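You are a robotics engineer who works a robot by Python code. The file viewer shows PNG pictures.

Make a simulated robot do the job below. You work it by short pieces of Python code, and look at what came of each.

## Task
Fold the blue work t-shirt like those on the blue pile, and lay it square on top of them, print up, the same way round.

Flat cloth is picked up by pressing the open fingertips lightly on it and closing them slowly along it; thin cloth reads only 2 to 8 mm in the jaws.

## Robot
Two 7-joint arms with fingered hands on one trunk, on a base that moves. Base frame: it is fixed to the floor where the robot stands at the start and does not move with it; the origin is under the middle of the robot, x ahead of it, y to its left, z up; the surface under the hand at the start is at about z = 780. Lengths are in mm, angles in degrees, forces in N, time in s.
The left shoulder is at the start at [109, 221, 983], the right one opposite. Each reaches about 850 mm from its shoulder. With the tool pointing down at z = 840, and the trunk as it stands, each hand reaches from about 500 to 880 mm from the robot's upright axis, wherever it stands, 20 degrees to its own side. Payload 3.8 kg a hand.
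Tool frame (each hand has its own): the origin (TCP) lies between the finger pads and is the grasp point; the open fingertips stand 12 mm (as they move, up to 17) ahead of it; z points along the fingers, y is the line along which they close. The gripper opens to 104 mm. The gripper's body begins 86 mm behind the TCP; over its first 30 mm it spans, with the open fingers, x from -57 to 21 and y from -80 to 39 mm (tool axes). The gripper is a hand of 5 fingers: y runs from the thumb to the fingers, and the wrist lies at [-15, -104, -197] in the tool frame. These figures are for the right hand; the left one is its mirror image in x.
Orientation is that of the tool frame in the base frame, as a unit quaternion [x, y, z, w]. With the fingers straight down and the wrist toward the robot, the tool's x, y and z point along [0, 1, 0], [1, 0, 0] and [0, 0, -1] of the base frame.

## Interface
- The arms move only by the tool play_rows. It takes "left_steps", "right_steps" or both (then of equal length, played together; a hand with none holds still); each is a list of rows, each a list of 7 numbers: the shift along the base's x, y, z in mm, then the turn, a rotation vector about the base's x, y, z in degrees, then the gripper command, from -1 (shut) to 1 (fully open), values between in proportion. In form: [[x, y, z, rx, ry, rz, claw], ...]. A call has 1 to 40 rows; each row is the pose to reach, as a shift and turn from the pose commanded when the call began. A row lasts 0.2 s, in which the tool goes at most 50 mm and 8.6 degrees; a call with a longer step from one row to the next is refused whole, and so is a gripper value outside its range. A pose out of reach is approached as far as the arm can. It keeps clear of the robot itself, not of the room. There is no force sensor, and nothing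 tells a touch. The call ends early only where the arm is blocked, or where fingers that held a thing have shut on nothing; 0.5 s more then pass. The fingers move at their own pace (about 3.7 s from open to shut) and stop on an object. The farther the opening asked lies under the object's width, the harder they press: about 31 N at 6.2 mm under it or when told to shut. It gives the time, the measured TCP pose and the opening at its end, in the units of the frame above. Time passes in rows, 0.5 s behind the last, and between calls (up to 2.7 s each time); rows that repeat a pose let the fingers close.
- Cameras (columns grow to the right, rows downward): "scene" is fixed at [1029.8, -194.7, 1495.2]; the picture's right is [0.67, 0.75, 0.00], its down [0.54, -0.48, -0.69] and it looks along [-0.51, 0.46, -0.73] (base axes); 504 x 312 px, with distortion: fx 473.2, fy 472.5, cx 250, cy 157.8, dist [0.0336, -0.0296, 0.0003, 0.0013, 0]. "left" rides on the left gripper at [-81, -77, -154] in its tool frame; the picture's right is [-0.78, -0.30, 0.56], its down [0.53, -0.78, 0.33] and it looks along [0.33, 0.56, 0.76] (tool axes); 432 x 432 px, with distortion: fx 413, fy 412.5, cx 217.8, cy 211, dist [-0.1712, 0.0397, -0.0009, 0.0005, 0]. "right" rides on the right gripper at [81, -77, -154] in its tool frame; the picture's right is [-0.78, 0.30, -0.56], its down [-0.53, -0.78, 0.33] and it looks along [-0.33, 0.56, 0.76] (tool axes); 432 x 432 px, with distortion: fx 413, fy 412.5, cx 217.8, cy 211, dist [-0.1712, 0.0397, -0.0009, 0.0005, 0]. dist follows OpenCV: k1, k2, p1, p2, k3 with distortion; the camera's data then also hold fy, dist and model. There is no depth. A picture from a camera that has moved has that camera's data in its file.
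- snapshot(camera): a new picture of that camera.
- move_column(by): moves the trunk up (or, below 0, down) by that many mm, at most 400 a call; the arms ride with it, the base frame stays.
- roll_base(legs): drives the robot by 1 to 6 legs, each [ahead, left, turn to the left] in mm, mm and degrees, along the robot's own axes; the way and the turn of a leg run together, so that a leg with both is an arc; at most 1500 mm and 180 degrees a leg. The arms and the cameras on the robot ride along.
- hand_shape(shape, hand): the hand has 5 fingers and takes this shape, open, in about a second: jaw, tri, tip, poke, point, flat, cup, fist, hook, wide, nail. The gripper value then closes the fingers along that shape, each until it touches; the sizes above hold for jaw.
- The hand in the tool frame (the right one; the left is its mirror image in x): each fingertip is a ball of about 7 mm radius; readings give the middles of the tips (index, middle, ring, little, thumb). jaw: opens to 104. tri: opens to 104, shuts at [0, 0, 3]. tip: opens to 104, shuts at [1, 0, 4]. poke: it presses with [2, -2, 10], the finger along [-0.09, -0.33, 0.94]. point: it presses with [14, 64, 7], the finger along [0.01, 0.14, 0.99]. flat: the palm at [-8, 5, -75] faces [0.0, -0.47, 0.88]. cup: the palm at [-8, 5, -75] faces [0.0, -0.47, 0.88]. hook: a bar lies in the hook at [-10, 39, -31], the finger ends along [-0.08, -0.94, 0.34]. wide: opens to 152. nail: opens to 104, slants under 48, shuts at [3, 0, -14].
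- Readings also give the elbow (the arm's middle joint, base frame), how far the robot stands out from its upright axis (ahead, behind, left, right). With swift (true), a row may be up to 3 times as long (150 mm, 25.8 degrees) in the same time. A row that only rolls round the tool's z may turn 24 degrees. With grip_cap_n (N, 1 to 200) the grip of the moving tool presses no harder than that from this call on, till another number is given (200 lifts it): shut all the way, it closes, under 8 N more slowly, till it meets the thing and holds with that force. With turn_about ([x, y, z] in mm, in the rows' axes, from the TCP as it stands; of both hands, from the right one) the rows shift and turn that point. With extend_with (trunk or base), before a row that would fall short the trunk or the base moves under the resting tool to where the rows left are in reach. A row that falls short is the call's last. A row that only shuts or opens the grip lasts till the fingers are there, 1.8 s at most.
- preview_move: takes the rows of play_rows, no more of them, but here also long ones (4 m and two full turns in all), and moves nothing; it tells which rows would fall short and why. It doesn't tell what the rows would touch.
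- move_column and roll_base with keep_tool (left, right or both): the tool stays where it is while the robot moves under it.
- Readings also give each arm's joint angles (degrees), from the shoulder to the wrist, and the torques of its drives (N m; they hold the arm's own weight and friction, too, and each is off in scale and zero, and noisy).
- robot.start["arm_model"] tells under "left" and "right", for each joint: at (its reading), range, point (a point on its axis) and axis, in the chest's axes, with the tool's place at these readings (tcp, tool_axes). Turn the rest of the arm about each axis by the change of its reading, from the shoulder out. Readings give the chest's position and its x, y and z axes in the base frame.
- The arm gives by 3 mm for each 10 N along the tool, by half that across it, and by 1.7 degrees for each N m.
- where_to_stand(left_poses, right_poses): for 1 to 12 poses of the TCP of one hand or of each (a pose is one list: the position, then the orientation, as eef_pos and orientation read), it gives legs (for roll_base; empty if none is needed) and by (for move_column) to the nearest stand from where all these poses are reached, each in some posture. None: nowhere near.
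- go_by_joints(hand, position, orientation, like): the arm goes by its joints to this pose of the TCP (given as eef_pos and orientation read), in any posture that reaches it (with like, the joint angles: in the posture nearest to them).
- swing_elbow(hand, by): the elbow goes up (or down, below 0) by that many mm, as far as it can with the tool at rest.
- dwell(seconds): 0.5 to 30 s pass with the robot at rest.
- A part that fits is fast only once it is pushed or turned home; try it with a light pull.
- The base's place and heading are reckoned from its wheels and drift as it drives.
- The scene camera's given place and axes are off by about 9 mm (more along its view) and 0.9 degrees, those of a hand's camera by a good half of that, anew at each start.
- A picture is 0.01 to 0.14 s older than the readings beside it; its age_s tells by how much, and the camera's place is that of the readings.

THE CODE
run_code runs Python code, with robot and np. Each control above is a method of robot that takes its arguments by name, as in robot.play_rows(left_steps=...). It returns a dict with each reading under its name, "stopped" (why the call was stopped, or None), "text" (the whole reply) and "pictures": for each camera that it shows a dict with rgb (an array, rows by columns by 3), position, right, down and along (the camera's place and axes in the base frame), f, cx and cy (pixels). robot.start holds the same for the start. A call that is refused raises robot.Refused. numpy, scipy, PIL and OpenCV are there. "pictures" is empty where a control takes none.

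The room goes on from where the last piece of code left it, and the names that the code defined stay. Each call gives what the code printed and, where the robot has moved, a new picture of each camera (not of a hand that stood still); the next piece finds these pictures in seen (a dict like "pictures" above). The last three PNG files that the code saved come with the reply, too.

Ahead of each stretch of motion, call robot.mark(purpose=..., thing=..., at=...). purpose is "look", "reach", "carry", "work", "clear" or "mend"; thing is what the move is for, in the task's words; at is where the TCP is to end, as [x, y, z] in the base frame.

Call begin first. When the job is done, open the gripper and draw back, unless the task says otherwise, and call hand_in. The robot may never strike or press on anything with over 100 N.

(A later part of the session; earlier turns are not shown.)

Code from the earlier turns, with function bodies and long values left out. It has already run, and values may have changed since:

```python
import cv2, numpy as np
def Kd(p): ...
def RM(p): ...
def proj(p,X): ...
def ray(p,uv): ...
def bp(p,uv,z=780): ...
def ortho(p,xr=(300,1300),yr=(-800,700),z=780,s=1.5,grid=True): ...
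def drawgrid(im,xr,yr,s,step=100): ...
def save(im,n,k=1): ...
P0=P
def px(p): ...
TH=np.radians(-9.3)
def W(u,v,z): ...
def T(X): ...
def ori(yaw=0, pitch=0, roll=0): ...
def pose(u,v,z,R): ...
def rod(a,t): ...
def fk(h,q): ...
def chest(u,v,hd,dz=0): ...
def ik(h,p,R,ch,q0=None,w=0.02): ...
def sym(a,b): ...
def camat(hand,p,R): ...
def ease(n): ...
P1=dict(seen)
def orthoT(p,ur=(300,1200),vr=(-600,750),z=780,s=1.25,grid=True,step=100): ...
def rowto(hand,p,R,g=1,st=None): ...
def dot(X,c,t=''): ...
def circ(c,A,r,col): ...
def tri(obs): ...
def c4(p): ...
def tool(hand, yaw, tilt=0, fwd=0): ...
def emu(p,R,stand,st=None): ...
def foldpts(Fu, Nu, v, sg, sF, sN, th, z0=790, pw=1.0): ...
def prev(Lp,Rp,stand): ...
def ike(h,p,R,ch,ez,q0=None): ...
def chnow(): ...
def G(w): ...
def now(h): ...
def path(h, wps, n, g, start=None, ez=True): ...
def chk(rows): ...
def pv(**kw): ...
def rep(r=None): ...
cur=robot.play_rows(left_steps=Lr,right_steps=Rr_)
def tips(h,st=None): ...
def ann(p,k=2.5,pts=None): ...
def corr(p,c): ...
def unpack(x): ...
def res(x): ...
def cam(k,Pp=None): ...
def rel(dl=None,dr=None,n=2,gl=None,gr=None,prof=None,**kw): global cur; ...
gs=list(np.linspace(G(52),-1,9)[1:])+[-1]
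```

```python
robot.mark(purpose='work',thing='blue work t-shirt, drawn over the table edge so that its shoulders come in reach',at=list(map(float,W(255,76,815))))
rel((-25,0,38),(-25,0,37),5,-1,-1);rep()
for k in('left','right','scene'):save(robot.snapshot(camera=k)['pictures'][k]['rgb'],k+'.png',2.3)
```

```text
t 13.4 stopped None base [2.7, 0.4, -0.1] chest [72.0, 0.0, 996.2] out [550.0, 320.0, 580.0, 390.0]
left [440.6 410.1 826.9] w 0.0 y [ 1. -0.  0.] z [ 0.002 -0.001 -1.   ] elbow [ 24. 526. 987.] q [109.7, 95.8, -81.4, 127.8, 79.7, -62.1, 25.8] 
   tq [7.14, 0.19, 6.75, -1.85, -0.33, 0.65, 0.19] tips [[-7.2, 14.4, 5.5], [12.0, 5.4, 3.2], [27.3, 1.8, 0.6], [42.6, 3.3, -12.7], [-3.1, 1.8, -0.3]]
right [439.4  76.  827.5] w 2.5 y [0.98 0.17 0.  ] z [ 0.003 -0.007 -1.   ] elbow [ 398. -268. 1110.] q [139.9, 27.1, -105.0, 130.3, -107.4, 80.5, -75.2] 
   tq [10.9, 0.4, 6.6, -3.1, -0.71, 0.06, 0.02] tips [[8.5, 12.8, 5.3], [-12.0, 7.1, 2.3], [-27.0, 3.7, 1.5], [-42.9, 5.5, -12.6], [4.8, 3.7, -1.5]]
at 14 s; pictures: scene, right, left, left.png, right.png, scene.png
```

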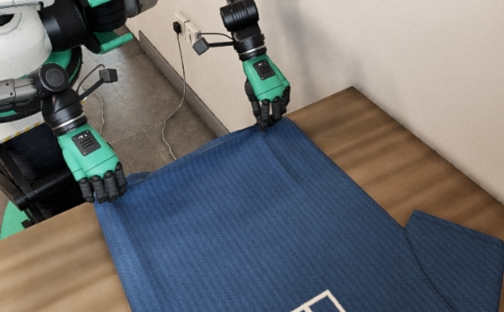

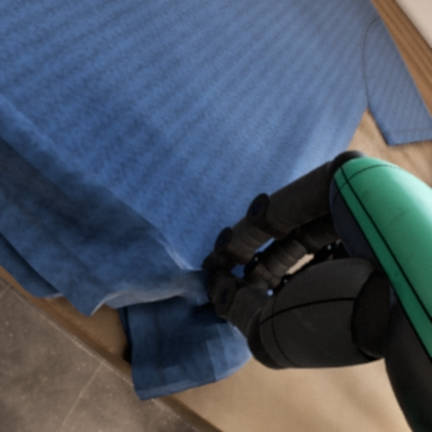

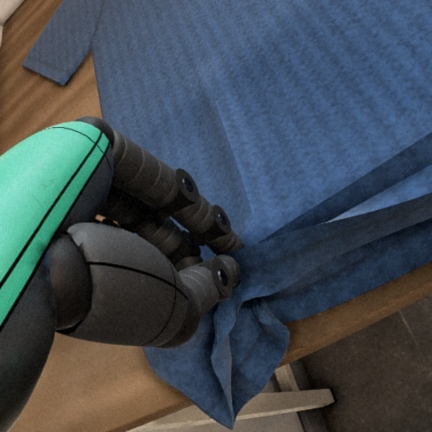

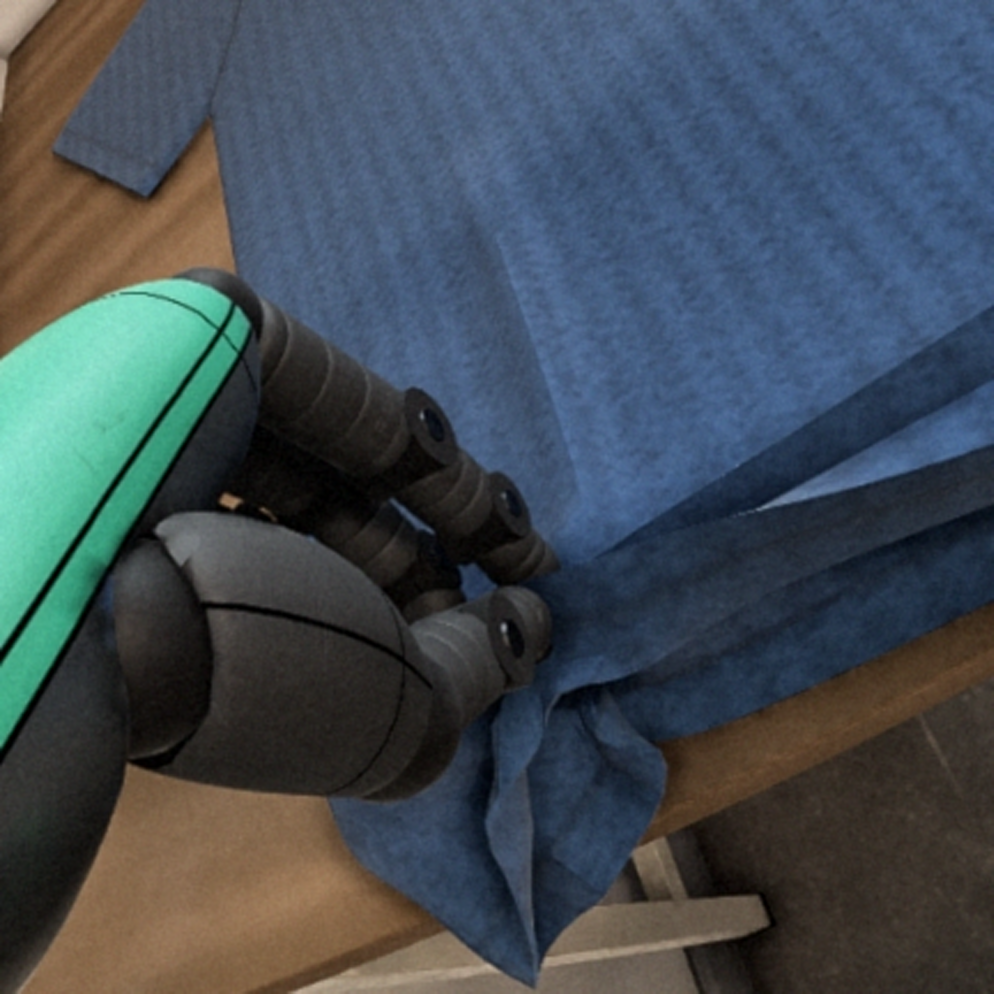

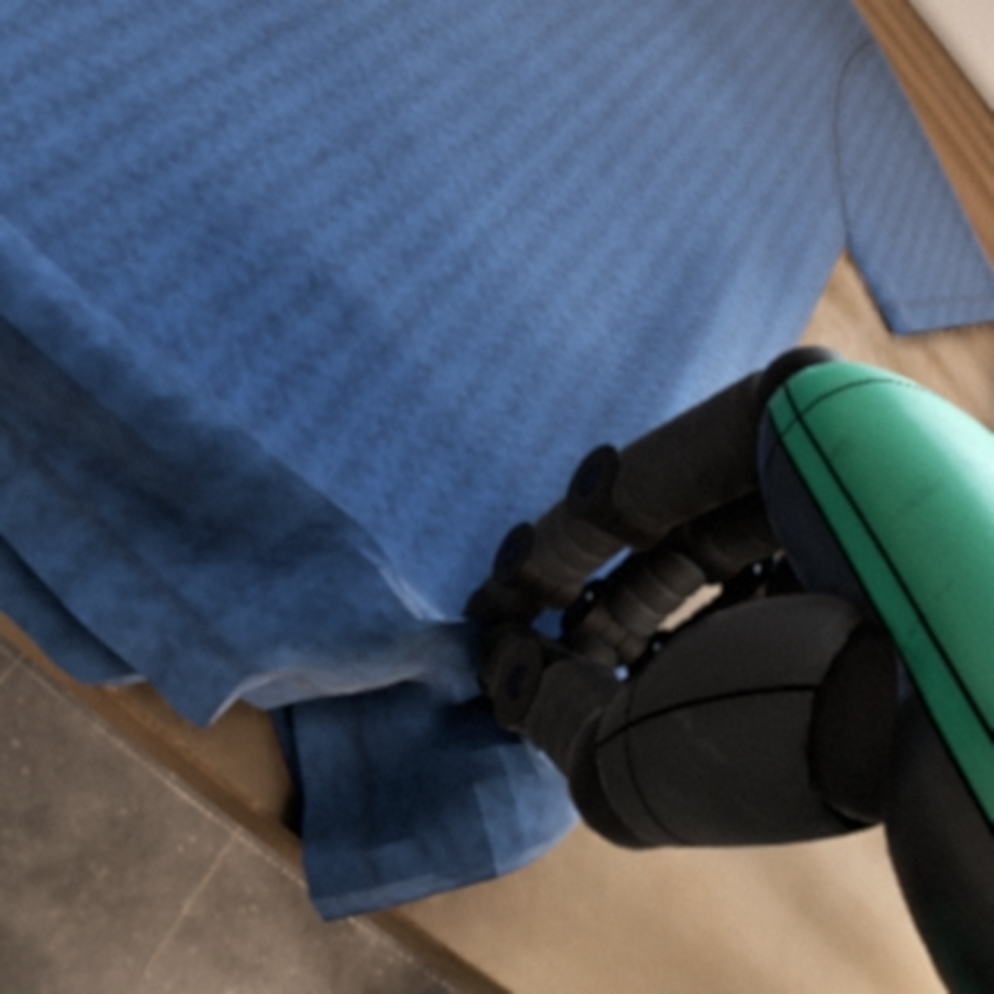

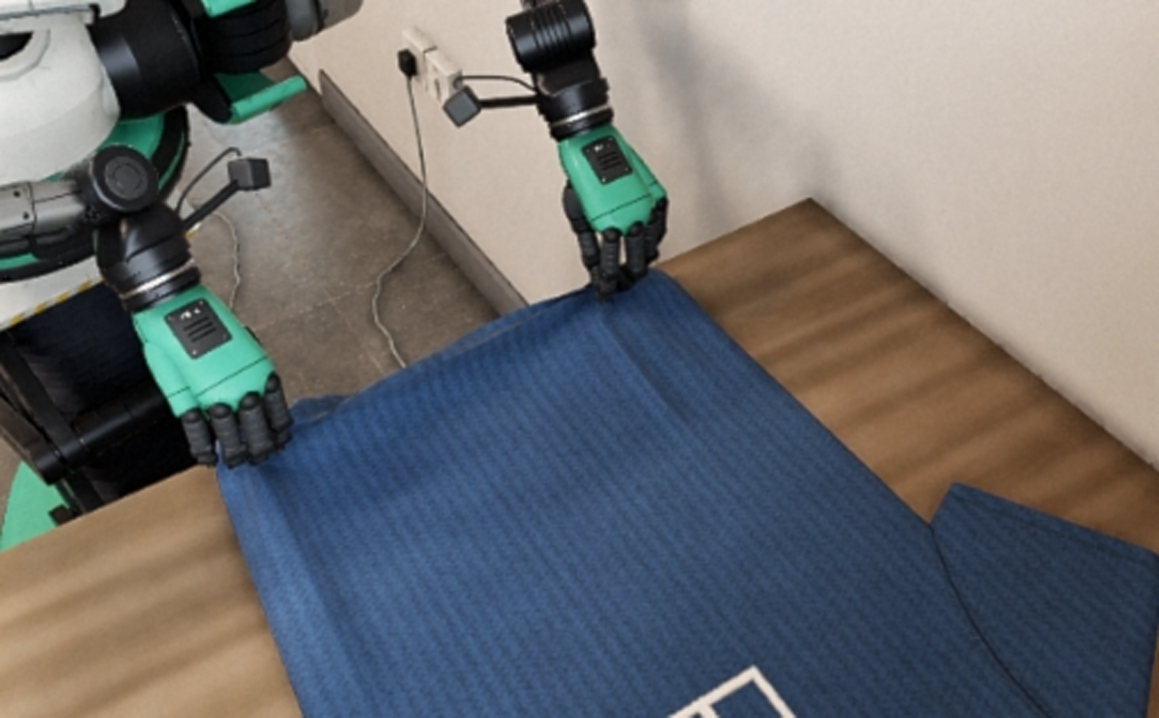

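```python
P3=dict(seen)
def p23(p):return (np.array(p,float)+.5)/2.3-.5
print('armpitL',T(bp(cam('scene'),p23([[932,528],[755,666]]),783)).round(0),T(bp(cam('left'),p23([[212,117]]),783)).round(0),'R',T(bp(cam('right'),p23([[847,247]]),783)).round(0))
for z in(20,60,100):print('foot',z,T(bp(cam('left'),p23([[762,897],[770,925],[600,907],[660,840],[685,895]]),z)).round(0).tolist())
def test(D,stand,yn=70,yf=-55,tf=15,Nu=436):
  for nm,v,sg,sF,sN in(('R',118,1,270,200),('L',392,-1,255,230)):
    pts=[foldpts(1058-D,Nu,v,sg,sF,sN,th) for th in(0,30,60,90,60,30,0)]
    Lp=[(a,tool('left',yf,tf)) for a,b in pts];Rp=[(b,tool('right',yn,0)) for a,b in pts]
    Lp=[(W(700,420,950),tool('left',-30))]+Lp;Rp=[(W(500,80,900),tool('right',40))]+Rp
    print(D,stand,nm,prev(Lp,Rp,stand).replace('would fall short','SHORT').replace('with extend_with the robot looks for a place from which the rows are in reach',''))
for D in(200,220):
  for stand in[(60,90,0),(80,90,0),(100,90,0),(100,60,5),(80,110,5),(110,100,10)]:test(D,stand)
```

```text
armpitL [[788. 492. 783.]
 [804. 297. 783.]] [[779. 491. 783.]] R [[758.   6. 783.]]
foot 20 [[464.0, 642.0, 20.0], [436.0, 645.0, 20.0], [520.0, 814.0, 20.0], [558.0, 721.0, 20.0], [496.0, 717.0, 20.0]]
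foot 60 [[459.0, 629.0, 60.0], [433.0, 632.0, 60.0], [514.0, 794.0, 60.0], [550.0, 705.0, 60.0], [491.0, 701.0, 60.0]]
foot 100 [[455.0, 616.0, 100.0], [430.0, 619.0, 100.0], [507.0, 774.0, 100.0], [542.0, 689.0, 100.0], [485.0, 685.0, 100.0]]
200 (60, 90, 0) R left hand SHORT: row 5, 6 (row 5: the arm is stretched; short by 81.0 mm and 0.0 degrees; another posture of the arm reaches the last pose; ) | right hand SHORT: row 5, 6 (row 5: the arm would meet the other arm; short by 65.0 mm and 0.0 degrees; another posture of the arm reaches the last pose; with extend_with the robot looks for a place from which the rows a
200 (60, 90, 0) L left hand SHORT: row 3, 4, 5, 6, 7 (row 3: the arm would meet the other arm; short by 11.0 mm and 0.0 degrees; another posture of the arm reaches the last pose; with extend_with the robot looks for a place from which th | right hand SHORT: row 3, 6, 7, 8 (row 3: the arm would meet the other arm; short by 56.0 mm and 0.0 degrees; another posture of the arm reaches the last pose; with extend_with the robot looks for a place from which the 
200 (80, 90, 0) R every row is in reach
200 (80, 90, 0) L left hand SHORT: row 5 (row 5: the arm is stretched; short by 35.0 mm and 0.0 degrees; another posture of the arm reaches the last pose; ) | right hand SHORT: row 6 (row 6: the arm would meet the other arm; short by 85.0 mm and 0.0 degrees; another posture of the arm reaches the last pose; with extend_with the robot looks for a place from which the rows are 
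200 (100, 90, 0) R right hand SHORT: row 4, 5, 6, 7 (row 4: the arm would meet the robot's body; short by 45.0 mm and 0.0 degrees; another posture of the arm reaches the last pose; with extend_with the robot looks for a place from which t
200 (100, 90, 0) L every row is in reach
200 (100, 60, 5) R right hand SHORT: row 4, 5, 6, 7 (row 4: the arm would meet the robot's body; short by 47.0 mm and 0.0 degrees; another posture of the arm reaches the last pose; with extend_with the robot looks for a place from which t
200 (100, 60, 5) L left hand SHORT: row 4, 5 (row 4: the arm would meet the other arm; short by 7.0 mm and 0.0 degrees; another posture of the arm reaches the last pose; with extend_with the robot looks for a place from which the rows are | right hand SHORT: row 3, 6 (row 3: the arm would meet the other arm; short by 6.0 mm and 0.0 degrees; another posture of the arm reaches the last pose; with extend_with the robot looks for a place from which the rows ar
200 (80, 110, 5) R left hand SHORT: row 5 (row 5: the arm is stretched; short by 35.0 mm and 0.0 degrees; another posture of the arm reaches the last pose; ) | right hand SHORT: row 2, 3, 5, 8 (row 2: joint 4 at its end (1 is at the shoulder); short by 75.0 mm and 17.0 degrees; the last pose is in reach with the trunk moved by 50.0 mm; with extend_with the robot looks for a pl
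200 (80, 110, 5) L left hand SHORT: row 4, 5, 6, 7 (row 4: the arm would meet the other arm; short by 77.0 mm and 0.0 degrees; another posture of the arm reaches the last pose; with extend_with the robot looks for a place from which the r | right hand SHORT: row 3, 4, 6 (row 3: the arm would meet the other arm; short by 19.0 mm and 0.0 degrees; another posture of the arm reaches the last pose; with extend_with the robot looks for a place from which the row
200 (110, 100, 10) R right hand SHORT: row 1, 2, 3, 4, 5, 6, 7, 8 (row 1: joint 4 at its end (1 is at the shoulder); short by 45.0 mm and 10.0 degrees; the last pose is in reach with the trunk moved by 100.0 mm; with extend_with the robot l
200 (110, 100, 10) L left hand SHORT: row 4, 5, 6 (row 4: the arm would meet the other arm; short by 27.0 mm and 0.0 degrees; another posture of the arm reaches the last pose; with extend_with the robot looks for a place from which the rows | right hand SHORT: row 1, 2, 6 (row 1: joint 4 at its end (1 is at the shoulder); short by 45.0 mm and 10.0 degrees; another posture of the arm reaches the last pose; with extend_with the robot looks for a place from whi
220 (60, 90, 0) R every row is in reach
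220 (60, 90, 0) L left hand SHORT: row 5 (row 5: the arm is stretched; short by 33.0 mm and 0.0 degrees; another posture of the arm reaches the last pose; )
220 (80, 90, 0) R every row is in reach
220 (80, 90, 0) L every row is in reach
220 (100, 90, 0) R right hand SHORT: row 4, 5, 6, 7 (row 4: the arm would meet the robot's body; short by 47.0 mm and 0.0 degrees; another posture of the arm reaches the last pose; with extend_with the robot looks for a place from which t
220 (100, 90, 0) L every row is in reach
220 (100, 60, 5) R right hand SHORT: row 4, 5, 6, 7 (row 4: the arm would meet the robot's body; short by 47.0 mm and 0.0 degrees; another posture of the arm reaches the last pose; with extend_with the robot looks for a place from which t
220 (100, 60, 5) L every row is in reach
220 (80, 110, 5) R right hand SHORT: row 2, 3, 8 (row 2: joint 4 at its end (1 is at the shoulder); short by 75.0 mm and 17.0 degrees; the last pose is in reach with the trunk moved by 50.0 mm; with extend_with the robot looks for a place
220 (80, 110, 5) L left hand SHORT: row 5, 6 (row 5: the arm is stretched; short by 55.0 mm and 0.0 degrees; another posture of the arm reaches the last pose; )
220 (110, 100, 10) R right hand SHORT: row 1, 2, 3, 4, 5, 6, 7, 8 (row 1: joint 4 at its end (1 is at the shoulder); short by 45.0 mm and 10.0 degrees; the last pose is in reach with the trunk moved by 100.0 mm; with extend_with the robot l
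220 (110, 100, 10) L left hand SHORT: row 5 (row 5: the arm is stretched; short by 11.0 mm and 0.0 degrees; another posture of the arm reaches the last pose; ) | right hand SHORT: row 1, 2 (row 1: joint 4 at its end (1 is at the shoulder); short by 45.0 mm and 10.0 degrees; another posture of the arm reaches the last pose; with extend_with the robot looks for a place from which
at 14 s; pictures: scene
```

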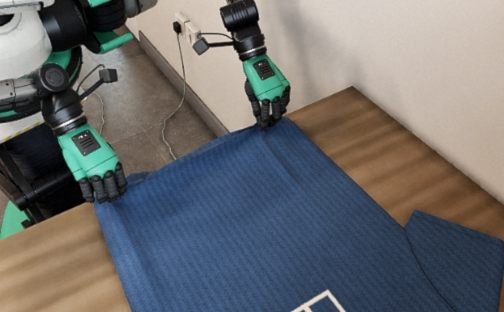

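```python
def leg(u,v,hd,st=None):
    st=st or cur
    x,y,h=st['robot x, y, heading'];d=W(u,v,0)[:2]-[x,y];c,s=np.cos(np.radians(h)),np.sin(np.radians(h))
    return [float(c*d[0]+s*d[1]),float(-s*d[0]+c*d[1]),float(np.degrees(TH)+hd-h)]
l=leg(2.6-165,0.8,9.2);print(l)
cur=robot.roll_base(legs=[l]);rep()
```

```text
[-162.8823222540193, 26.349702115859134, -1.4155343563970746e-15]
t 15.8 stopped None base [-164.5, 25.4, 0.1] chest [-91.0, 27.5, 996.5] out [550.0, 330.0, 580.0, 390.0]
left [275.4 410.7 827.7] w 0.0 y [ 1. -0.  0.] z [ 0.002 -0.001 -1.   ] elbow [-140.  526.  987.] q [109.7, 95.8, -81.4, 127.8, 79.7, -62.1, 25.8] 
   tq [6.47, 0.14, 6.56, -1.85, -0.51, 0.84, 0.22] tips [[-8.3, 14.0, 5.8], [12.0, 5.4, 3.2], [27.3, 1.8, 0.6], [42.6, 3.3, -12.7], [-3.0, 1.6, -1.7]]
right [275.2  77.1 828.1] w 0.0 y [0.98 0.17 0.  ] z [ 0.005 -0.006 -1.   ] elbow [ 235. -268. 1110.] q [139.9, 27.1, -105.0, 130.2, -107.5, 80.4, -75.3] 
   tq [10.63, 0.38, 6.43, -3.14, -0.84, 0.05, 0.1] tips [[6.2, 14.1, 5.6], [-12.2, 5.9, 3.1], [-27.1, 2.3, 1.3], [-43.0, 5.4, -11.8], [1.6, 6.0, -2.0]]
at 16 s; pictures: scene, right, left
```

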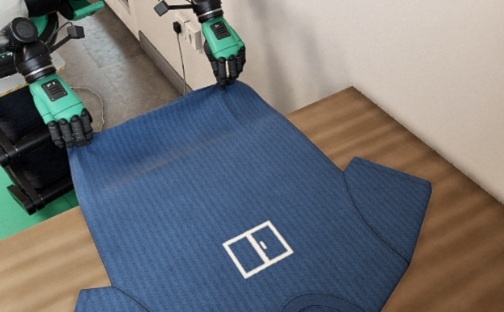

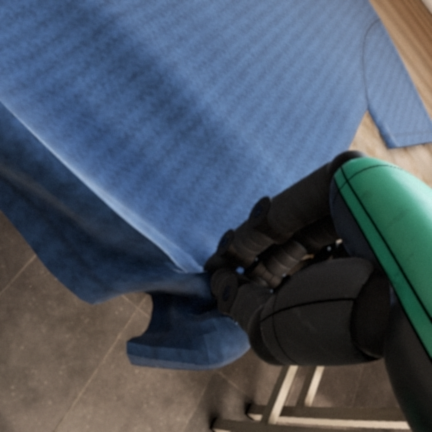

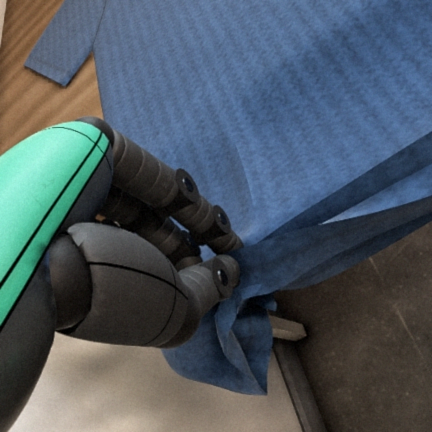

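```python
P4=dict(seen)
save(orthoT(cam('scene'),(200,1000),(-200,720),z=783,s=0.8,step=50),'o.png')
save(P4['scene']['rgb'],'s.png',2.5);save(P4['right']['rgb'],'r.png',2.3)
```

```text
at 16 s; pictures: o.png, s.png, r.png
```

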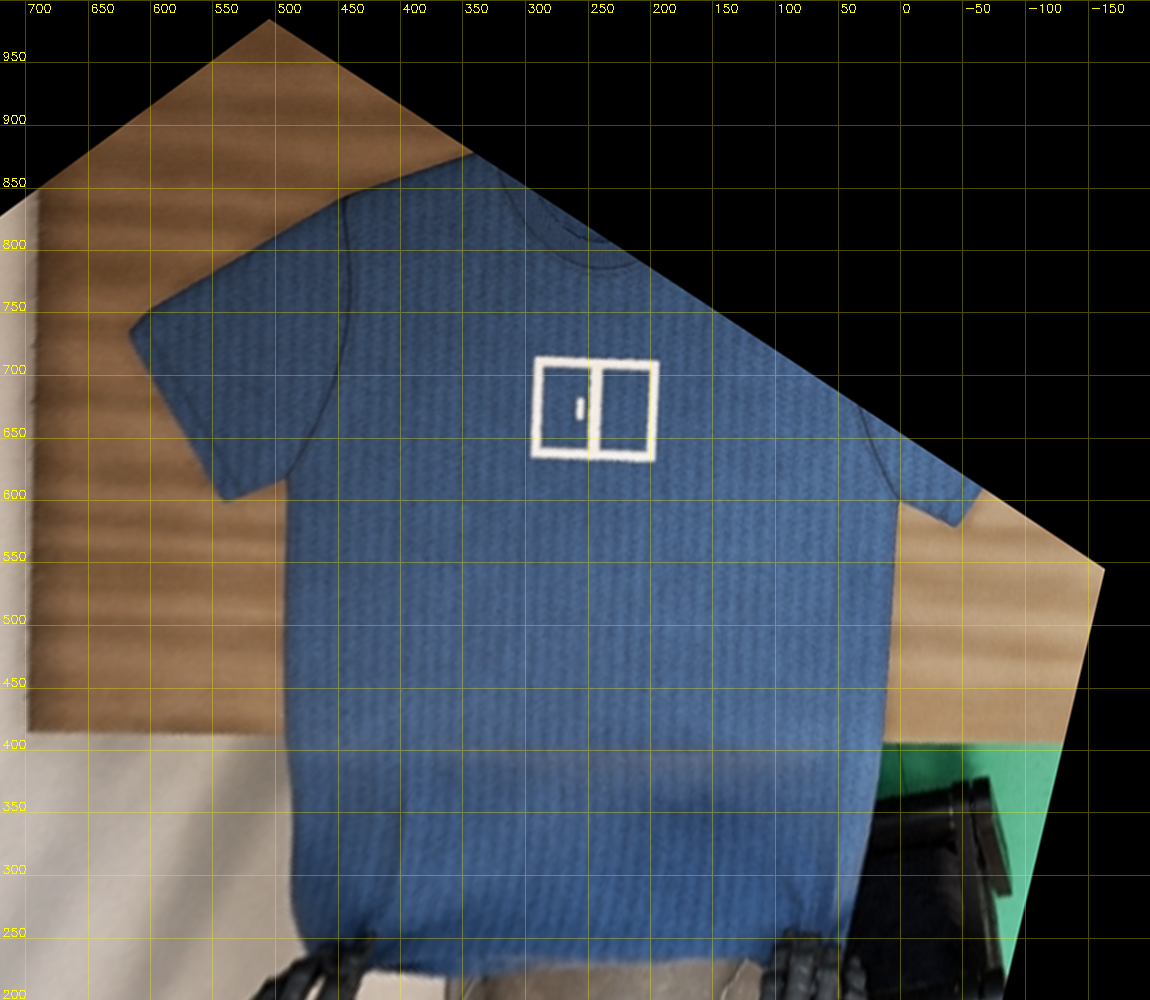

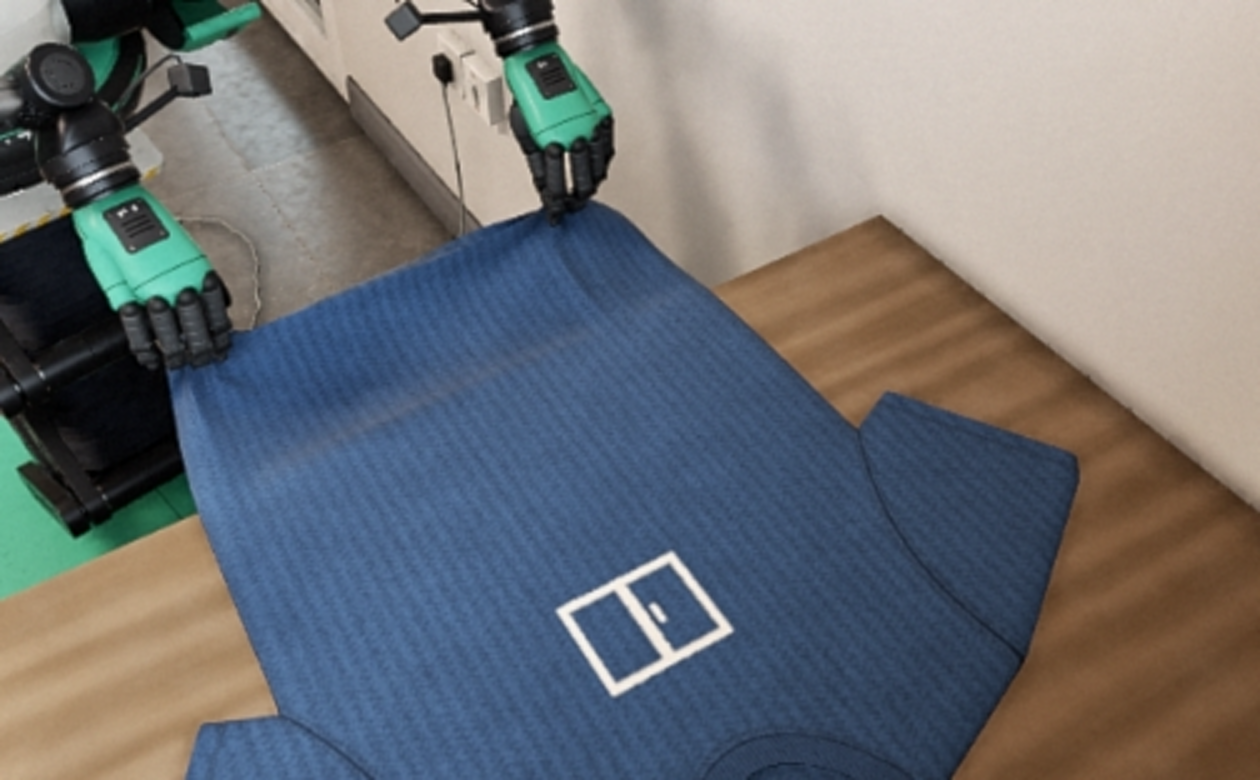

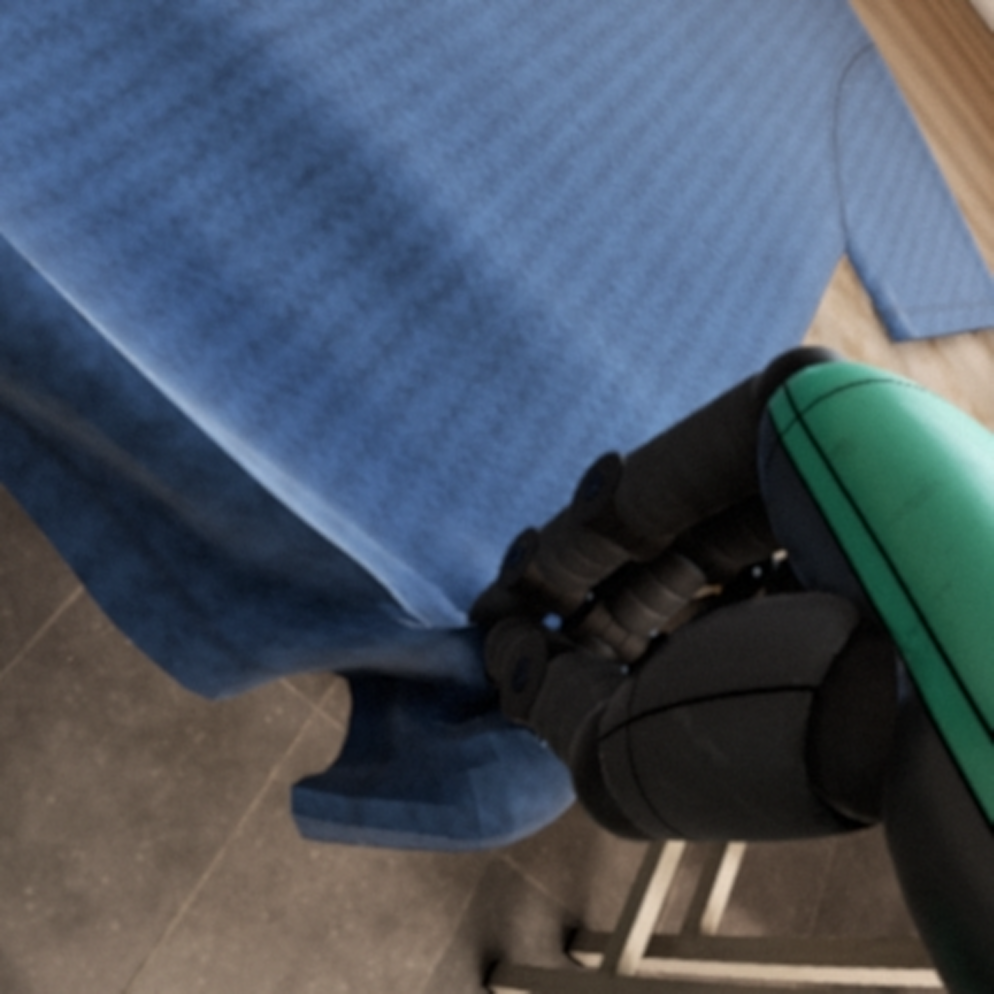

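```python
print('trestle feet',T(bp(cam('right'),p23([[490,975],[568,945],[940,985]]),20)).round(0).tolist())
n=9;Ls=[];Rs=[]
a0=np.arctan2(828-780,132);r0=np.hypot(48,132)
for s in ease(n):
    a=a0+(np.radians(-45)-a0)*s
    for lst,ex in((Ls,18),(Rs,6)):
        r=r0+ex*min(1,2.2*s)-4*s
        lst.append(list(map(float,np.r_[W(132-r*np.cos(a),0,r*np.sin(a)-48),0,0,0,-1])))
pv(left_steps=Ls,right_steps=Rs)
cur=robot.play_rows(left_steps=Ls,right_steps=Rs);rep()
save(orthoT(cam('scene',robot.snapshot(camera='scene')['pictures']),(200,1000),(-200,720),z=783,s=0.8,step=50),'o.png')
```

```text
trestle feet [[432.0, -452.0, 20.0], [515.0, -534.0, 20.0], [821.0, -1276.0, 20.0]]
every row is in reach [(np.float64(24.0), np.float64(0.0)), (np.float64(23.0), np.float64(0.0))]
t 19.8 stopped None base [-164.0, 25.3, 0.1] chest [-89.1, 27.1, 996.1] out [570.0, 330.0, 580.0, 370.0]
left [299.1 410.5 670.9] w 0.0 y [ 1. -0.  0.] z [ 0.    -0.006 -1.   ] elbow [-102.  529.  969.] q [94.1, 88.1, -93.6, 120.2, 57.1, -40.5, 37.0] 
   tq [8.47, 3.9, 6.67, -0.23, -0.38, 0.5, 0.13] tips [[-8.3, 14.0, 5.8], [12.0, 5.4, 3.2], [27.3, 1.8, 0.6], [42.6, 3.3, -12.7], [-3.0, 1.6, -1.7]]
right [307.2  76.8 679.1] w 0.0 y [ 0.98  0.17 -0.  ] z [ 0.    -0.003 -1.   ] elbow [ 266. -235. 1039.] q [125.4, 21.0, -121.9, 122.9, -131.2, 71.4, -65.7] 
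   tq [12.84, -0.08, 6.96, -0.69, -0.58, 0.28, 0.11] tips [[6.2, 14.1, 5.6], [-12.2, 5.9, 3.1], [-27.1, 2.3, 1.3], [-43.0, 5.4, -11.8], [1.6, 6.0, -2.0]]
at 20 s; pictures: scene, right, left, o.png
```

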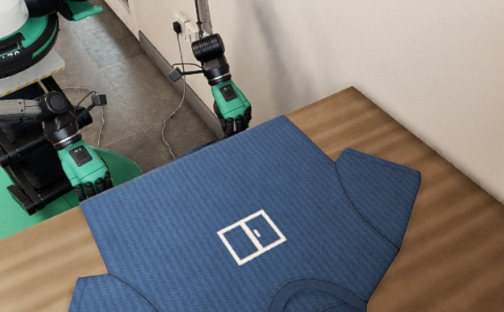

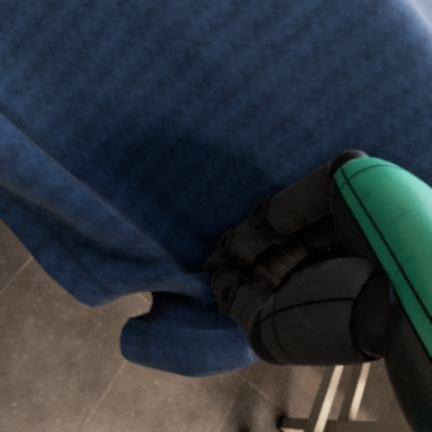

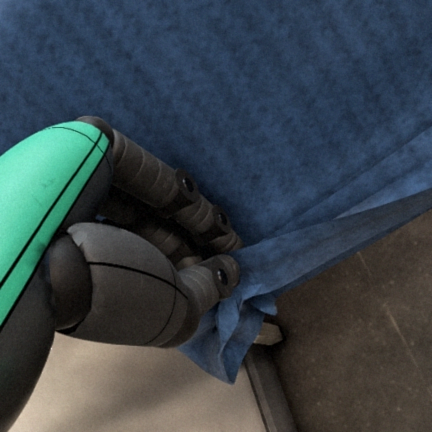

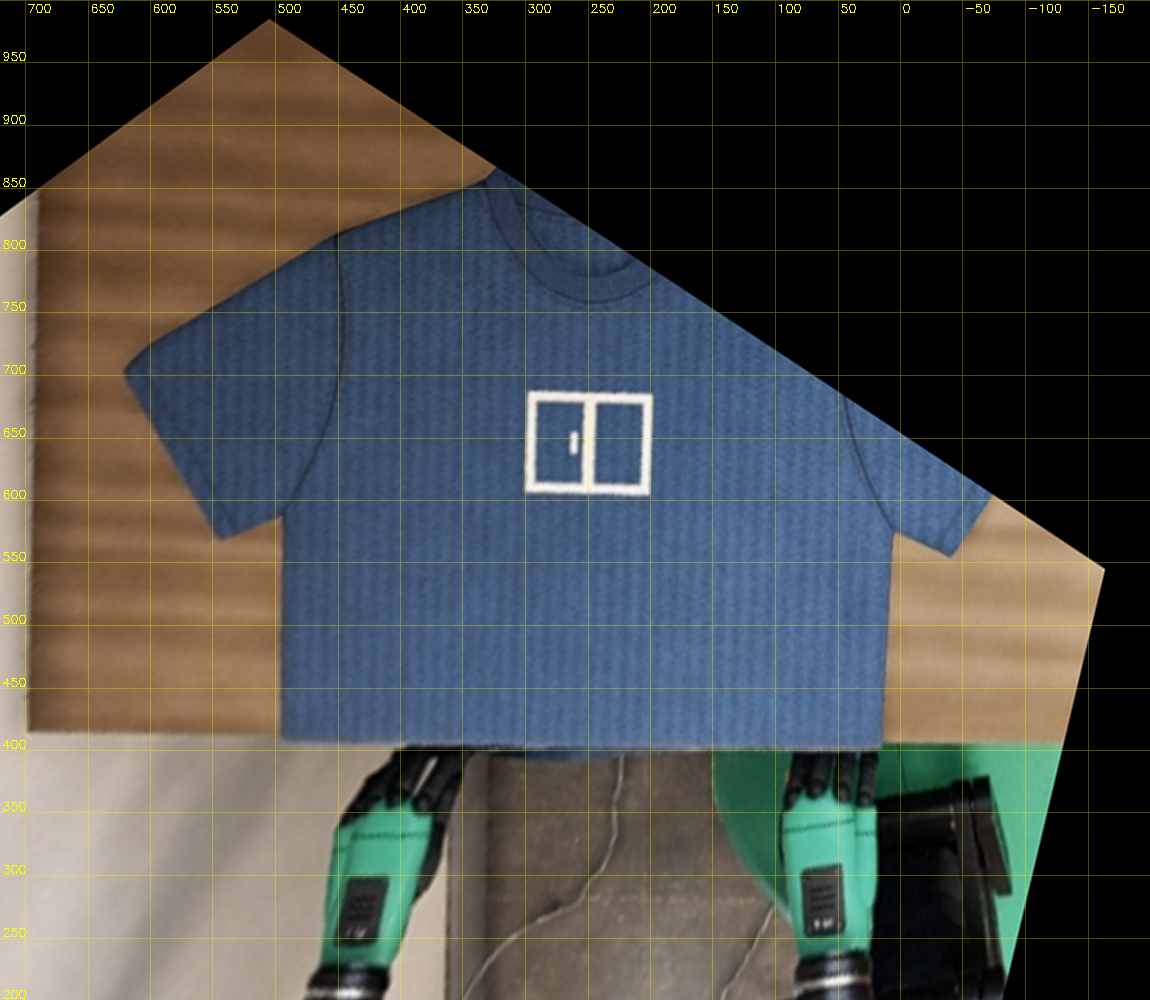

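```python
def printpos(p):
    im=orthoT(p,(450,900),(0,500),z=783,s=1,grid=False).astype(int)
    m=(im.min(2)>170).astype(np.uint8)
    n,lab,stt,cen=cv2.connectedComponentsWithStats(m)
    i=1+np.argmax(stt[1:,4]);ys,xs=np.nonzero(lab==i)
    r=cv2.minAreaRect(np.c_[xs,ys].astype(np.float32))
    return round(900-r[0][1],1),round(500-r[0][0],1),np.round(r[1]),round(r[2],1)
print(printpos(cam('scene')))
robot.mark(purpose='clear',thing='hem of the blue work t-shirt',at=list(map(float,W(300,77,680))))
rel((0,0,0),None,1,G(45));print(cur['left_width'],cur['time'])
print(printpos(cam('scene',robot.snapshot(camera='scene')['pictures'])))
```

```text
(645.8, 249.3, array([100.,  81.]), 1.4)
45.4 21.4
(645.6, 249.1, array([100.,  80.]), 1.1)
at 22 s; pictures: scene, left
```

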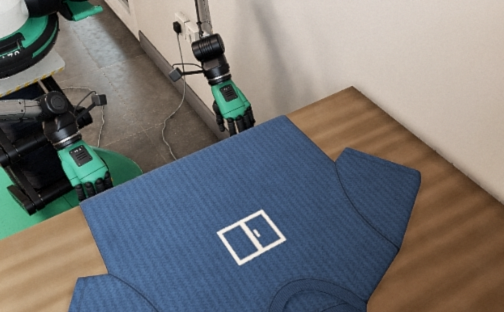

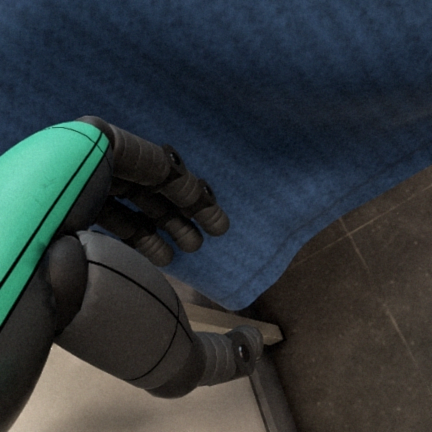

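```python
rel(None,(0,0,0),1,None,G(45));print(cur['right_width'],cur['time'])
print(printpos(cam('scene',robot.snapshot(camera='scene')['pictures'])))
X,e=tri([(cam('right',P0),px([686,708])),(cam('right',P1),c4([467,512]))]);print('pile top',T(X).round(0),e)
print('pile corners',T(bp(cam('right',P1),c4([[283,160],[430,158],[735,262],[865,350],[888,1050],[185,965],[540,1045],[228,560],[882,700]]),X[2]-4)).round(0).tolist())
def under(F,N,sg,aF,aN,end,z0=792,zend=800,nu=8,nd=9):
    F=np.array(F,float);N=np.array(N,float);up=[];dn=[]
    A=[np.r_[P_[0]+a[0],P_[1]+sg*a[1],z0+a[2]] for P_,a in((F,aF),(N,aN))]
    S0=[np.r_[F,z0],np.r_[N,z0]];E=[np.r_[P_[0],P_[1]-sg*end,zend] for P_ in(F,N)]
    for s in np.linspace(0,1,nu):up.append([W(*(a+(b-a)*s)) for a,b in zip(S0,A)])
    for s in np.linspace(0,1,nd)[1:]:dn.append([W(*(a+(b-a)*s)) for a,b in zip(A,E)])
    return up+dn
def test(stand,yn=70,yf=-70,tf=10):
  for nm,F,N,sg,aF,aN in(('R',(792,106),(436,113),1,(-38,262,262),(-28,225,190)),('L',(800,335),(436,343),-1,(-25,245,245),(-20,225,200))):
    pts=under(F,N,sg,aF,aN,30)
    Lp=[(a,tool('left',yf,tf)) for a,b in pts];Rp=[(b,tool('right',yn,0)) for a,b in pts]
    Lp=[(W(600,420,900),tool('left',-20)),(W(700,250,880),tool('left',-45))]+Lp;Rp=[(W(520,120,880),tool('right',20)),(W(470,110,860),tool('right',50))]+Rp
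    print(stand,yn,yf,tf,nm,prev(Lp,Rp,stand).replace('would fall short','SHORT').replace('with extend_with the robot looks for a place from which the rows are in reach','')[:330])
for stand in[(50,80,0),(70,80,0),(70,100,0)]:
    for yn,yf,tf in((70,-70,10),(75,-80,15),(70,-60,12)):test(stand,yn,yf,tf)
```

```text
45.4 25.3
(645.6, 249.1, array([100.,  80.]), 1.1)
pile top [ 802. -253.  823.] [[-0.0, -0.1], [0.1, 0.1]]
pile corners [[939.0, -165.0, 819.0], [965.0, -225.0, 819.0], [969.0, -373.0, 819.0], [946.0, -444.0, 819.0], [617.0, -443.0, 819.0], [619.0, -170.0, 819.0], [606.0, -294.0, 819.0], [762.0, -168.0, 819.0], [768.0, -446.0, 819.0]]
(50, 80, 0) 70 -70 10 R every row is in reach
(50, 80, 0) 70 -70 10 L every row is in reach
(50, 80, 0) 75 -80 15 R every row is in reach
(50, 80, 0) 75 -80 15 L every row is in reach
(50, 80, 0) 70 -60 12 R every row is in reach
(50, 80, 0) 70 -60 12 L every row is in reach
(70, 80, 0) 70 -70 10 R every row is in reach
(70, 80, 0) 70 -70 10 L every row is in reach
(70, 80, 0) 75 -80 15 R every row is in reach
(70, 80, 0) 75 -80 15 L every row is in reach
(70, 80, 0) 70 -60 12 R every row is in reach
(70, 80, 0) 70 -60 12 L every row is in reach
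(70, 100, 0) 70 -70 10 R every row is in reach
(70, 100, 0) 70 -70 10 L every row is in reach
(70, 100, 0) 75 -80 15 R every row is in reach
(70, 100, 0) 75 -80 15 L every row is in reach
(70, 100, 0) 70 -60 12 R every row is in reach
(70, 100, 0) 70 -60 12 L every row is in reach
at 27 s; pictures: scene, right
```

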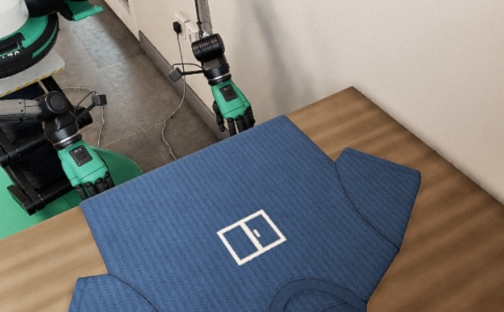

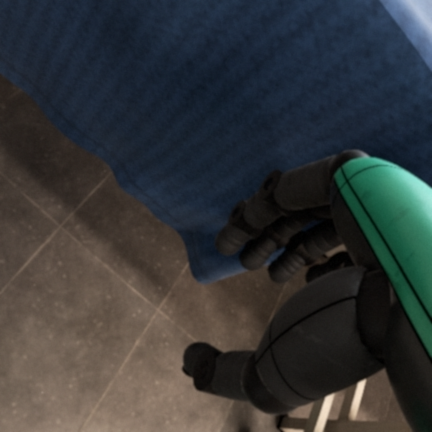

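```python
ST=(60,80,0)
RF=tool('left',-78,12);RN=tool('right',75,0)
Fg=(793,106);Ng=(436,113)
Lr=path('left',[(W(305,400,800),tool('left',-8,2)),(W(400,310,870),tool('left',-35,7)),emu(W(*Fg,850),RF,ST)],18,G(45))
Rr_=path('right',[(W(285,80,780),tool('right',35)),emu(W(*Ng,850),RN,ST)],18,G(45))
pv(left_steps=Lr,right_steps=Rr_)
```

```text
every row is in reach [(np.float64(38.0), np.float64(6.0)), (np.float64(15.0), np.float64(5.9))]
at 27 s; pictures: scene
```

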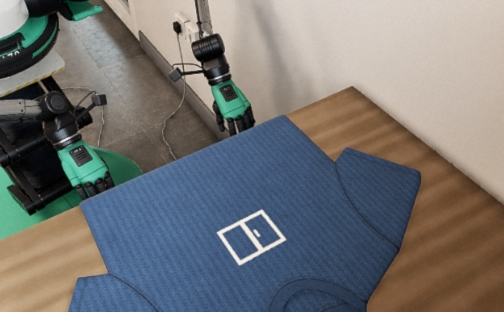

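```python
robot.mark(purpose='reach',thing='right fold line of the blue work t-shirt',at=list(map(float,W(*Fg,792))))
cur=robot.play_rows(left_steps=Lr,right_steps=Rr_);rep()
if cur['stopped'] is None and T(cur['left_eef_pos'])[2]>835 and T(cur['right_eef_pos'])[2]>835:
    l=leg(*ST);print(l)
    cur=robot.roll_base(legs=[l]);rep()
```

```text
t 31.4 stopped None base [-164.0, 25.3, 0.1] chest [-88.8, 26.8, 995.9] out [790.0, 330.0, 350.0, 450.0]
left [552.9 143.4 849.6] w 45.4 y [ 0.36 -0.93 -0.  ] z [ 0.194  0.076 -0.978] elbow [183. 339. 989.] q [110.5, 16.8, -76.2, 51.3, 100.4, -66.9, -50.5] 
   tq [19.51, 0.86, 5.71, 0.28, 0.22, 0.81, 0.27] tips [[-5.5, 28.5, 4.8], [10.9, 30.0, 3.4], [26.3, 29.8, 0.4], [43.7, 31.4, -12.4], [0.3, -30.4, 3.0]]
right [199.4  92.4 850.5] w 45.0 y [0.1 1.  0. ] z [ 0.01   0.002 -1.   ] elbow [ 212. -339. 1097.] q [141.5, 42.1, -104.6, 134.2, -79.9, 43.6, -162.5] 
   tq [9.65, 0.19, 6.7, -3.56, -0.12, -0.94, 0.03] tips [[5.9, 29.7, 4.1], [-10.5, 29.4, 4.3], [-28.1, 30.5, 0.3], [-43.3, 32.3, -12.1], [0.0, -30.8, 2.7]]
[236.21600008186988, 43.540019876146715, -9.4]
t 34.5 stopped None base [76.1, 53.2, -9.1] chest [147.3, 39.6, 995.8] out [790.0, 390.0, 360.0, 450.0]
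left [796.5  90.3 849. ] w 45.4 y [ 0.21 -0.98  0.  ] z [ 0.204  0.043 -0.978] elbow [463. 342. 989.] q [110.5, 17.0, -76.2, 51.7, 100.2, -66.7, -50.2] 
   tq [19.79, 0.77, 5.93, 0.19, 0.31, 0.75, 0.21] tips [[-5.5, 28.5, 4.8], [10.9, 30.0, 3.4], [26.3, 29.8, 0.4], [43.7, 31.4, -12.4], [0.3, -30.4, 3.0]]
right [439.7  95.5 850.5] w 45.0 y [0.26 0.97 0.  ] z [ 0.008  0.002 -1.   ] elbow [ 383. -333. 1097.] q [141.5, 42.1, -104.6, 134.2, -79.9, 43.5, -162.5] 
   tq [9.9, -0.7, 6.98, -3.21, -0.19, -0.85, 0.08] tips [[5.9, 29.7, 4.1], [-10.5, 29.4, 4.3], [-28.1, 30.5, 0.3], [-43.3, 32.3, -12.1], [0.0, -30.8, 2.7]]
at 35 s; pictures: scene, right, left
```

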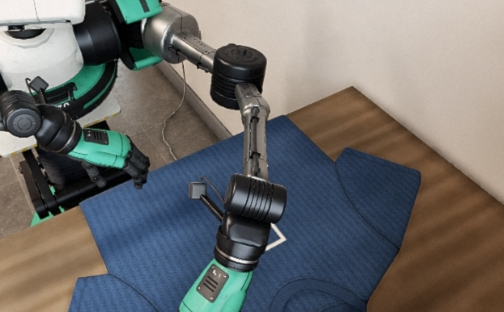

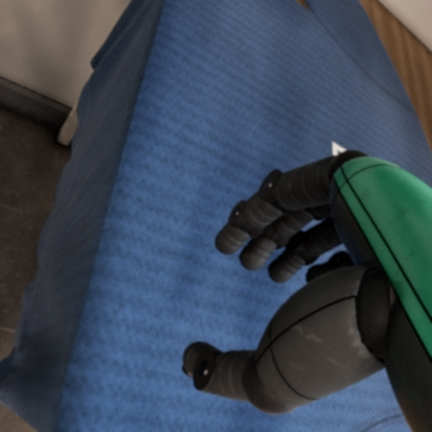

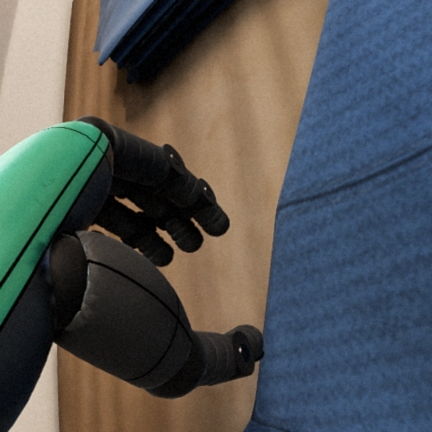

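```python
P5=dict(seen);C5=dict(cur)
save(np.hstack([orthoT(cam('left'),(680,1020),(-220,260),z=783,s=0.7,step=50)]),'ol.png')
save(orthoT(cam('right'),(350,800),(0,640),z=783,s=0.7,step=50),'or.png')
im=ann(cam('scene'),2.5,np.r_[tips('left'),tips('right'),[cam('left')['position'],cam('right')['position'],cur['left_elbow']]]);save(im,'s.png')
print(T(tips('left')).round(0),T(tips('right')).round(0))
```

```text
[[798.  62. 843.]
 [814.  63. 848.]
 [828.  67. 854.]
 [842.  68. 870.]
 [791. 120. 846.]] [[442. 126. 846.]
 [457. 121. 846.]
 [475. 118. 851.]
 [490. 116. 863.]
 [432.  66. 848.]]
at 35 s; pictures: ol.png, or.png, s.png
```

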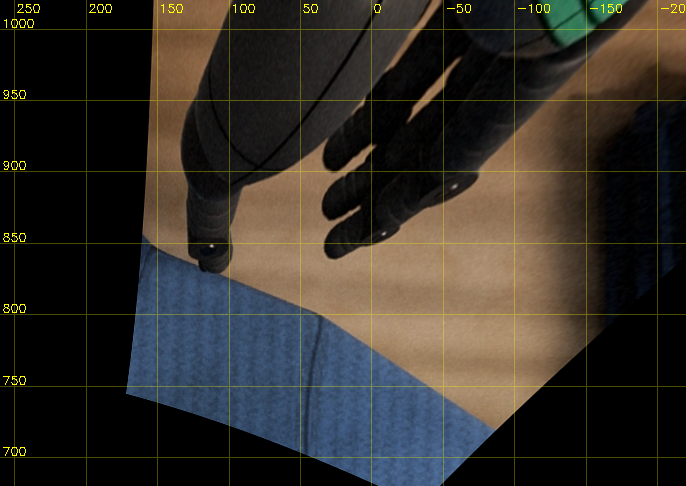

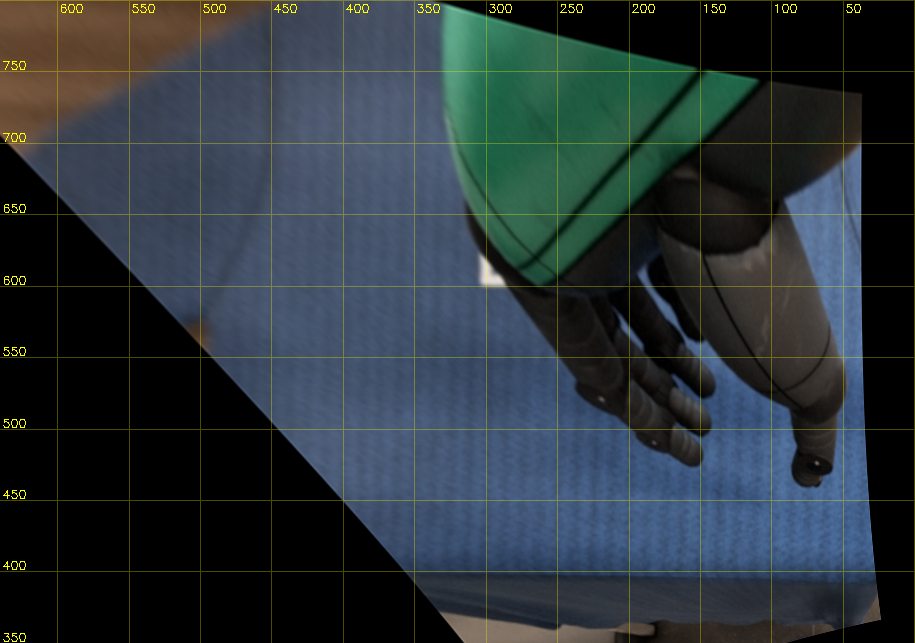

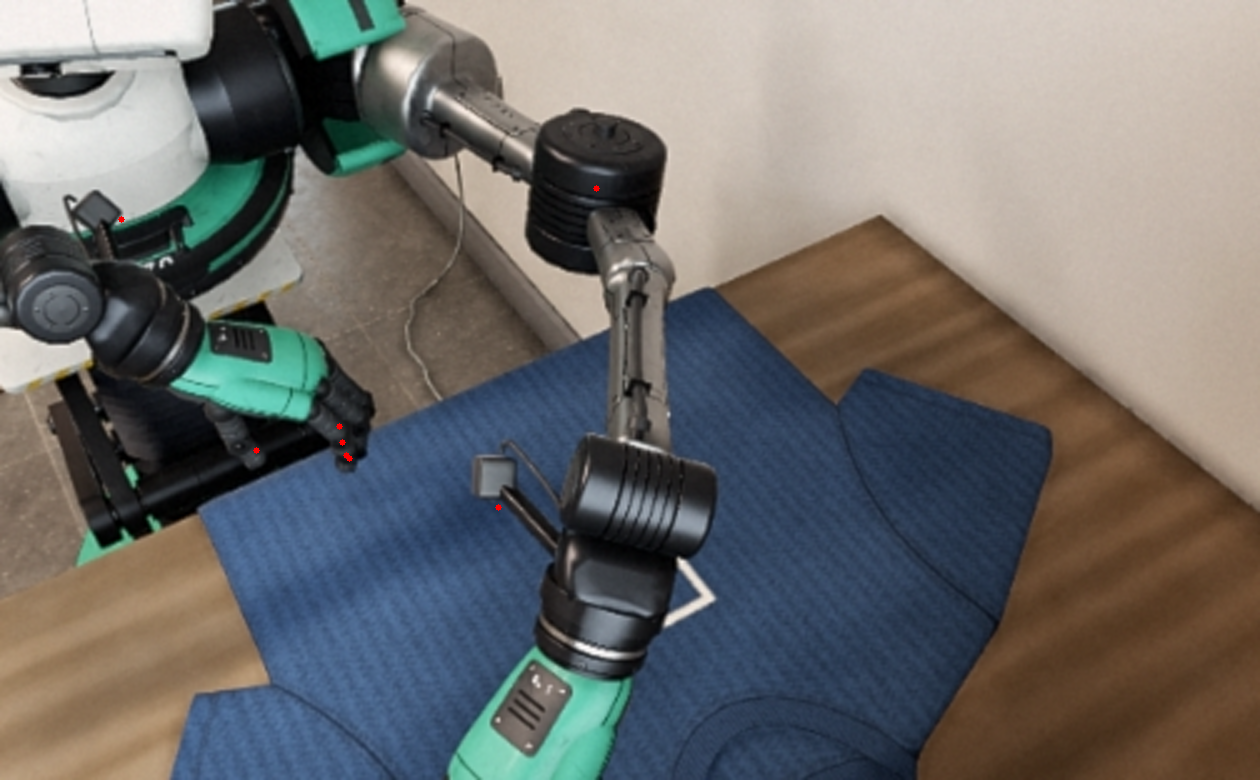

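```python
RF=tool('left',-79,11,2.5);RN=tool('right',75,0,1.2)
Fg=(796,104);Ng=(433,117)
Lr=path('left',[(W(Fg[0],Fg[1]-1,810),RF),(W(*Fg,790),RF)],6,G(45))
Rr_=path('right',[(W(Ng[0],Ng[1]-1,810),RN),(W(*Ng,791),RN)],6,G(45))
pv(left_steps=Lr,right_steps=Rr_)
cur=robot.play_rows(left_steps=Lr,right_steps=Rr_);rep()
```

```text
every row is in reach [(np.float64(12.0), np.float64(0.9)), (np.float64(13.0), np.float64(0.3))]
t 36.2 stopped None base [76.0, 53.2, -9.1] chest [145.1, 39.7, 996.8] out [780.0, 390.0, 370.0, 430.0]
left [795.3 103.7 792.5] w 45.4 y [ 0.18 -0.98  0.04] z [ 0.196 -0.002 -0.981] elbow [459. 355. 955.] q [103.3, 19.4, -74.3, 52.5, 100.7, -63.3, -56.1] 
   tq [17.44, 0.63, 4.45, 0.73, 0.17, 0.53, 0.26] tips [[-5.5, 28.5, 4.8], [10.9, 30.0, 3.4], [26.3, 29.8, 0.4], [43.7, 31.4, -12.4], [0.3, -30.4, 3.0]]
right [432.  116.9 793.9] w 45.4 y [0.26 0.97 0.02] z [ 0.009  0.02  -1.   ] elbow [ 408. -306. 1086.] q [136.8, 35.7, -111.3, 134.7, -96.9, 36.5, -150.4] 
   tq [9.12, -1.44, 4.11, -1.02, -0.05, -0.22, -0.03] tips [[5.9, 29.7, 4.1], [-10.5, 29.4, 4.3], [-28.1, 30.5, 0.3], [-43.3, 32.3, -12.1], [0.0, -30.8, 2.7]]
at 36 s; pictures: scene, right, left
```

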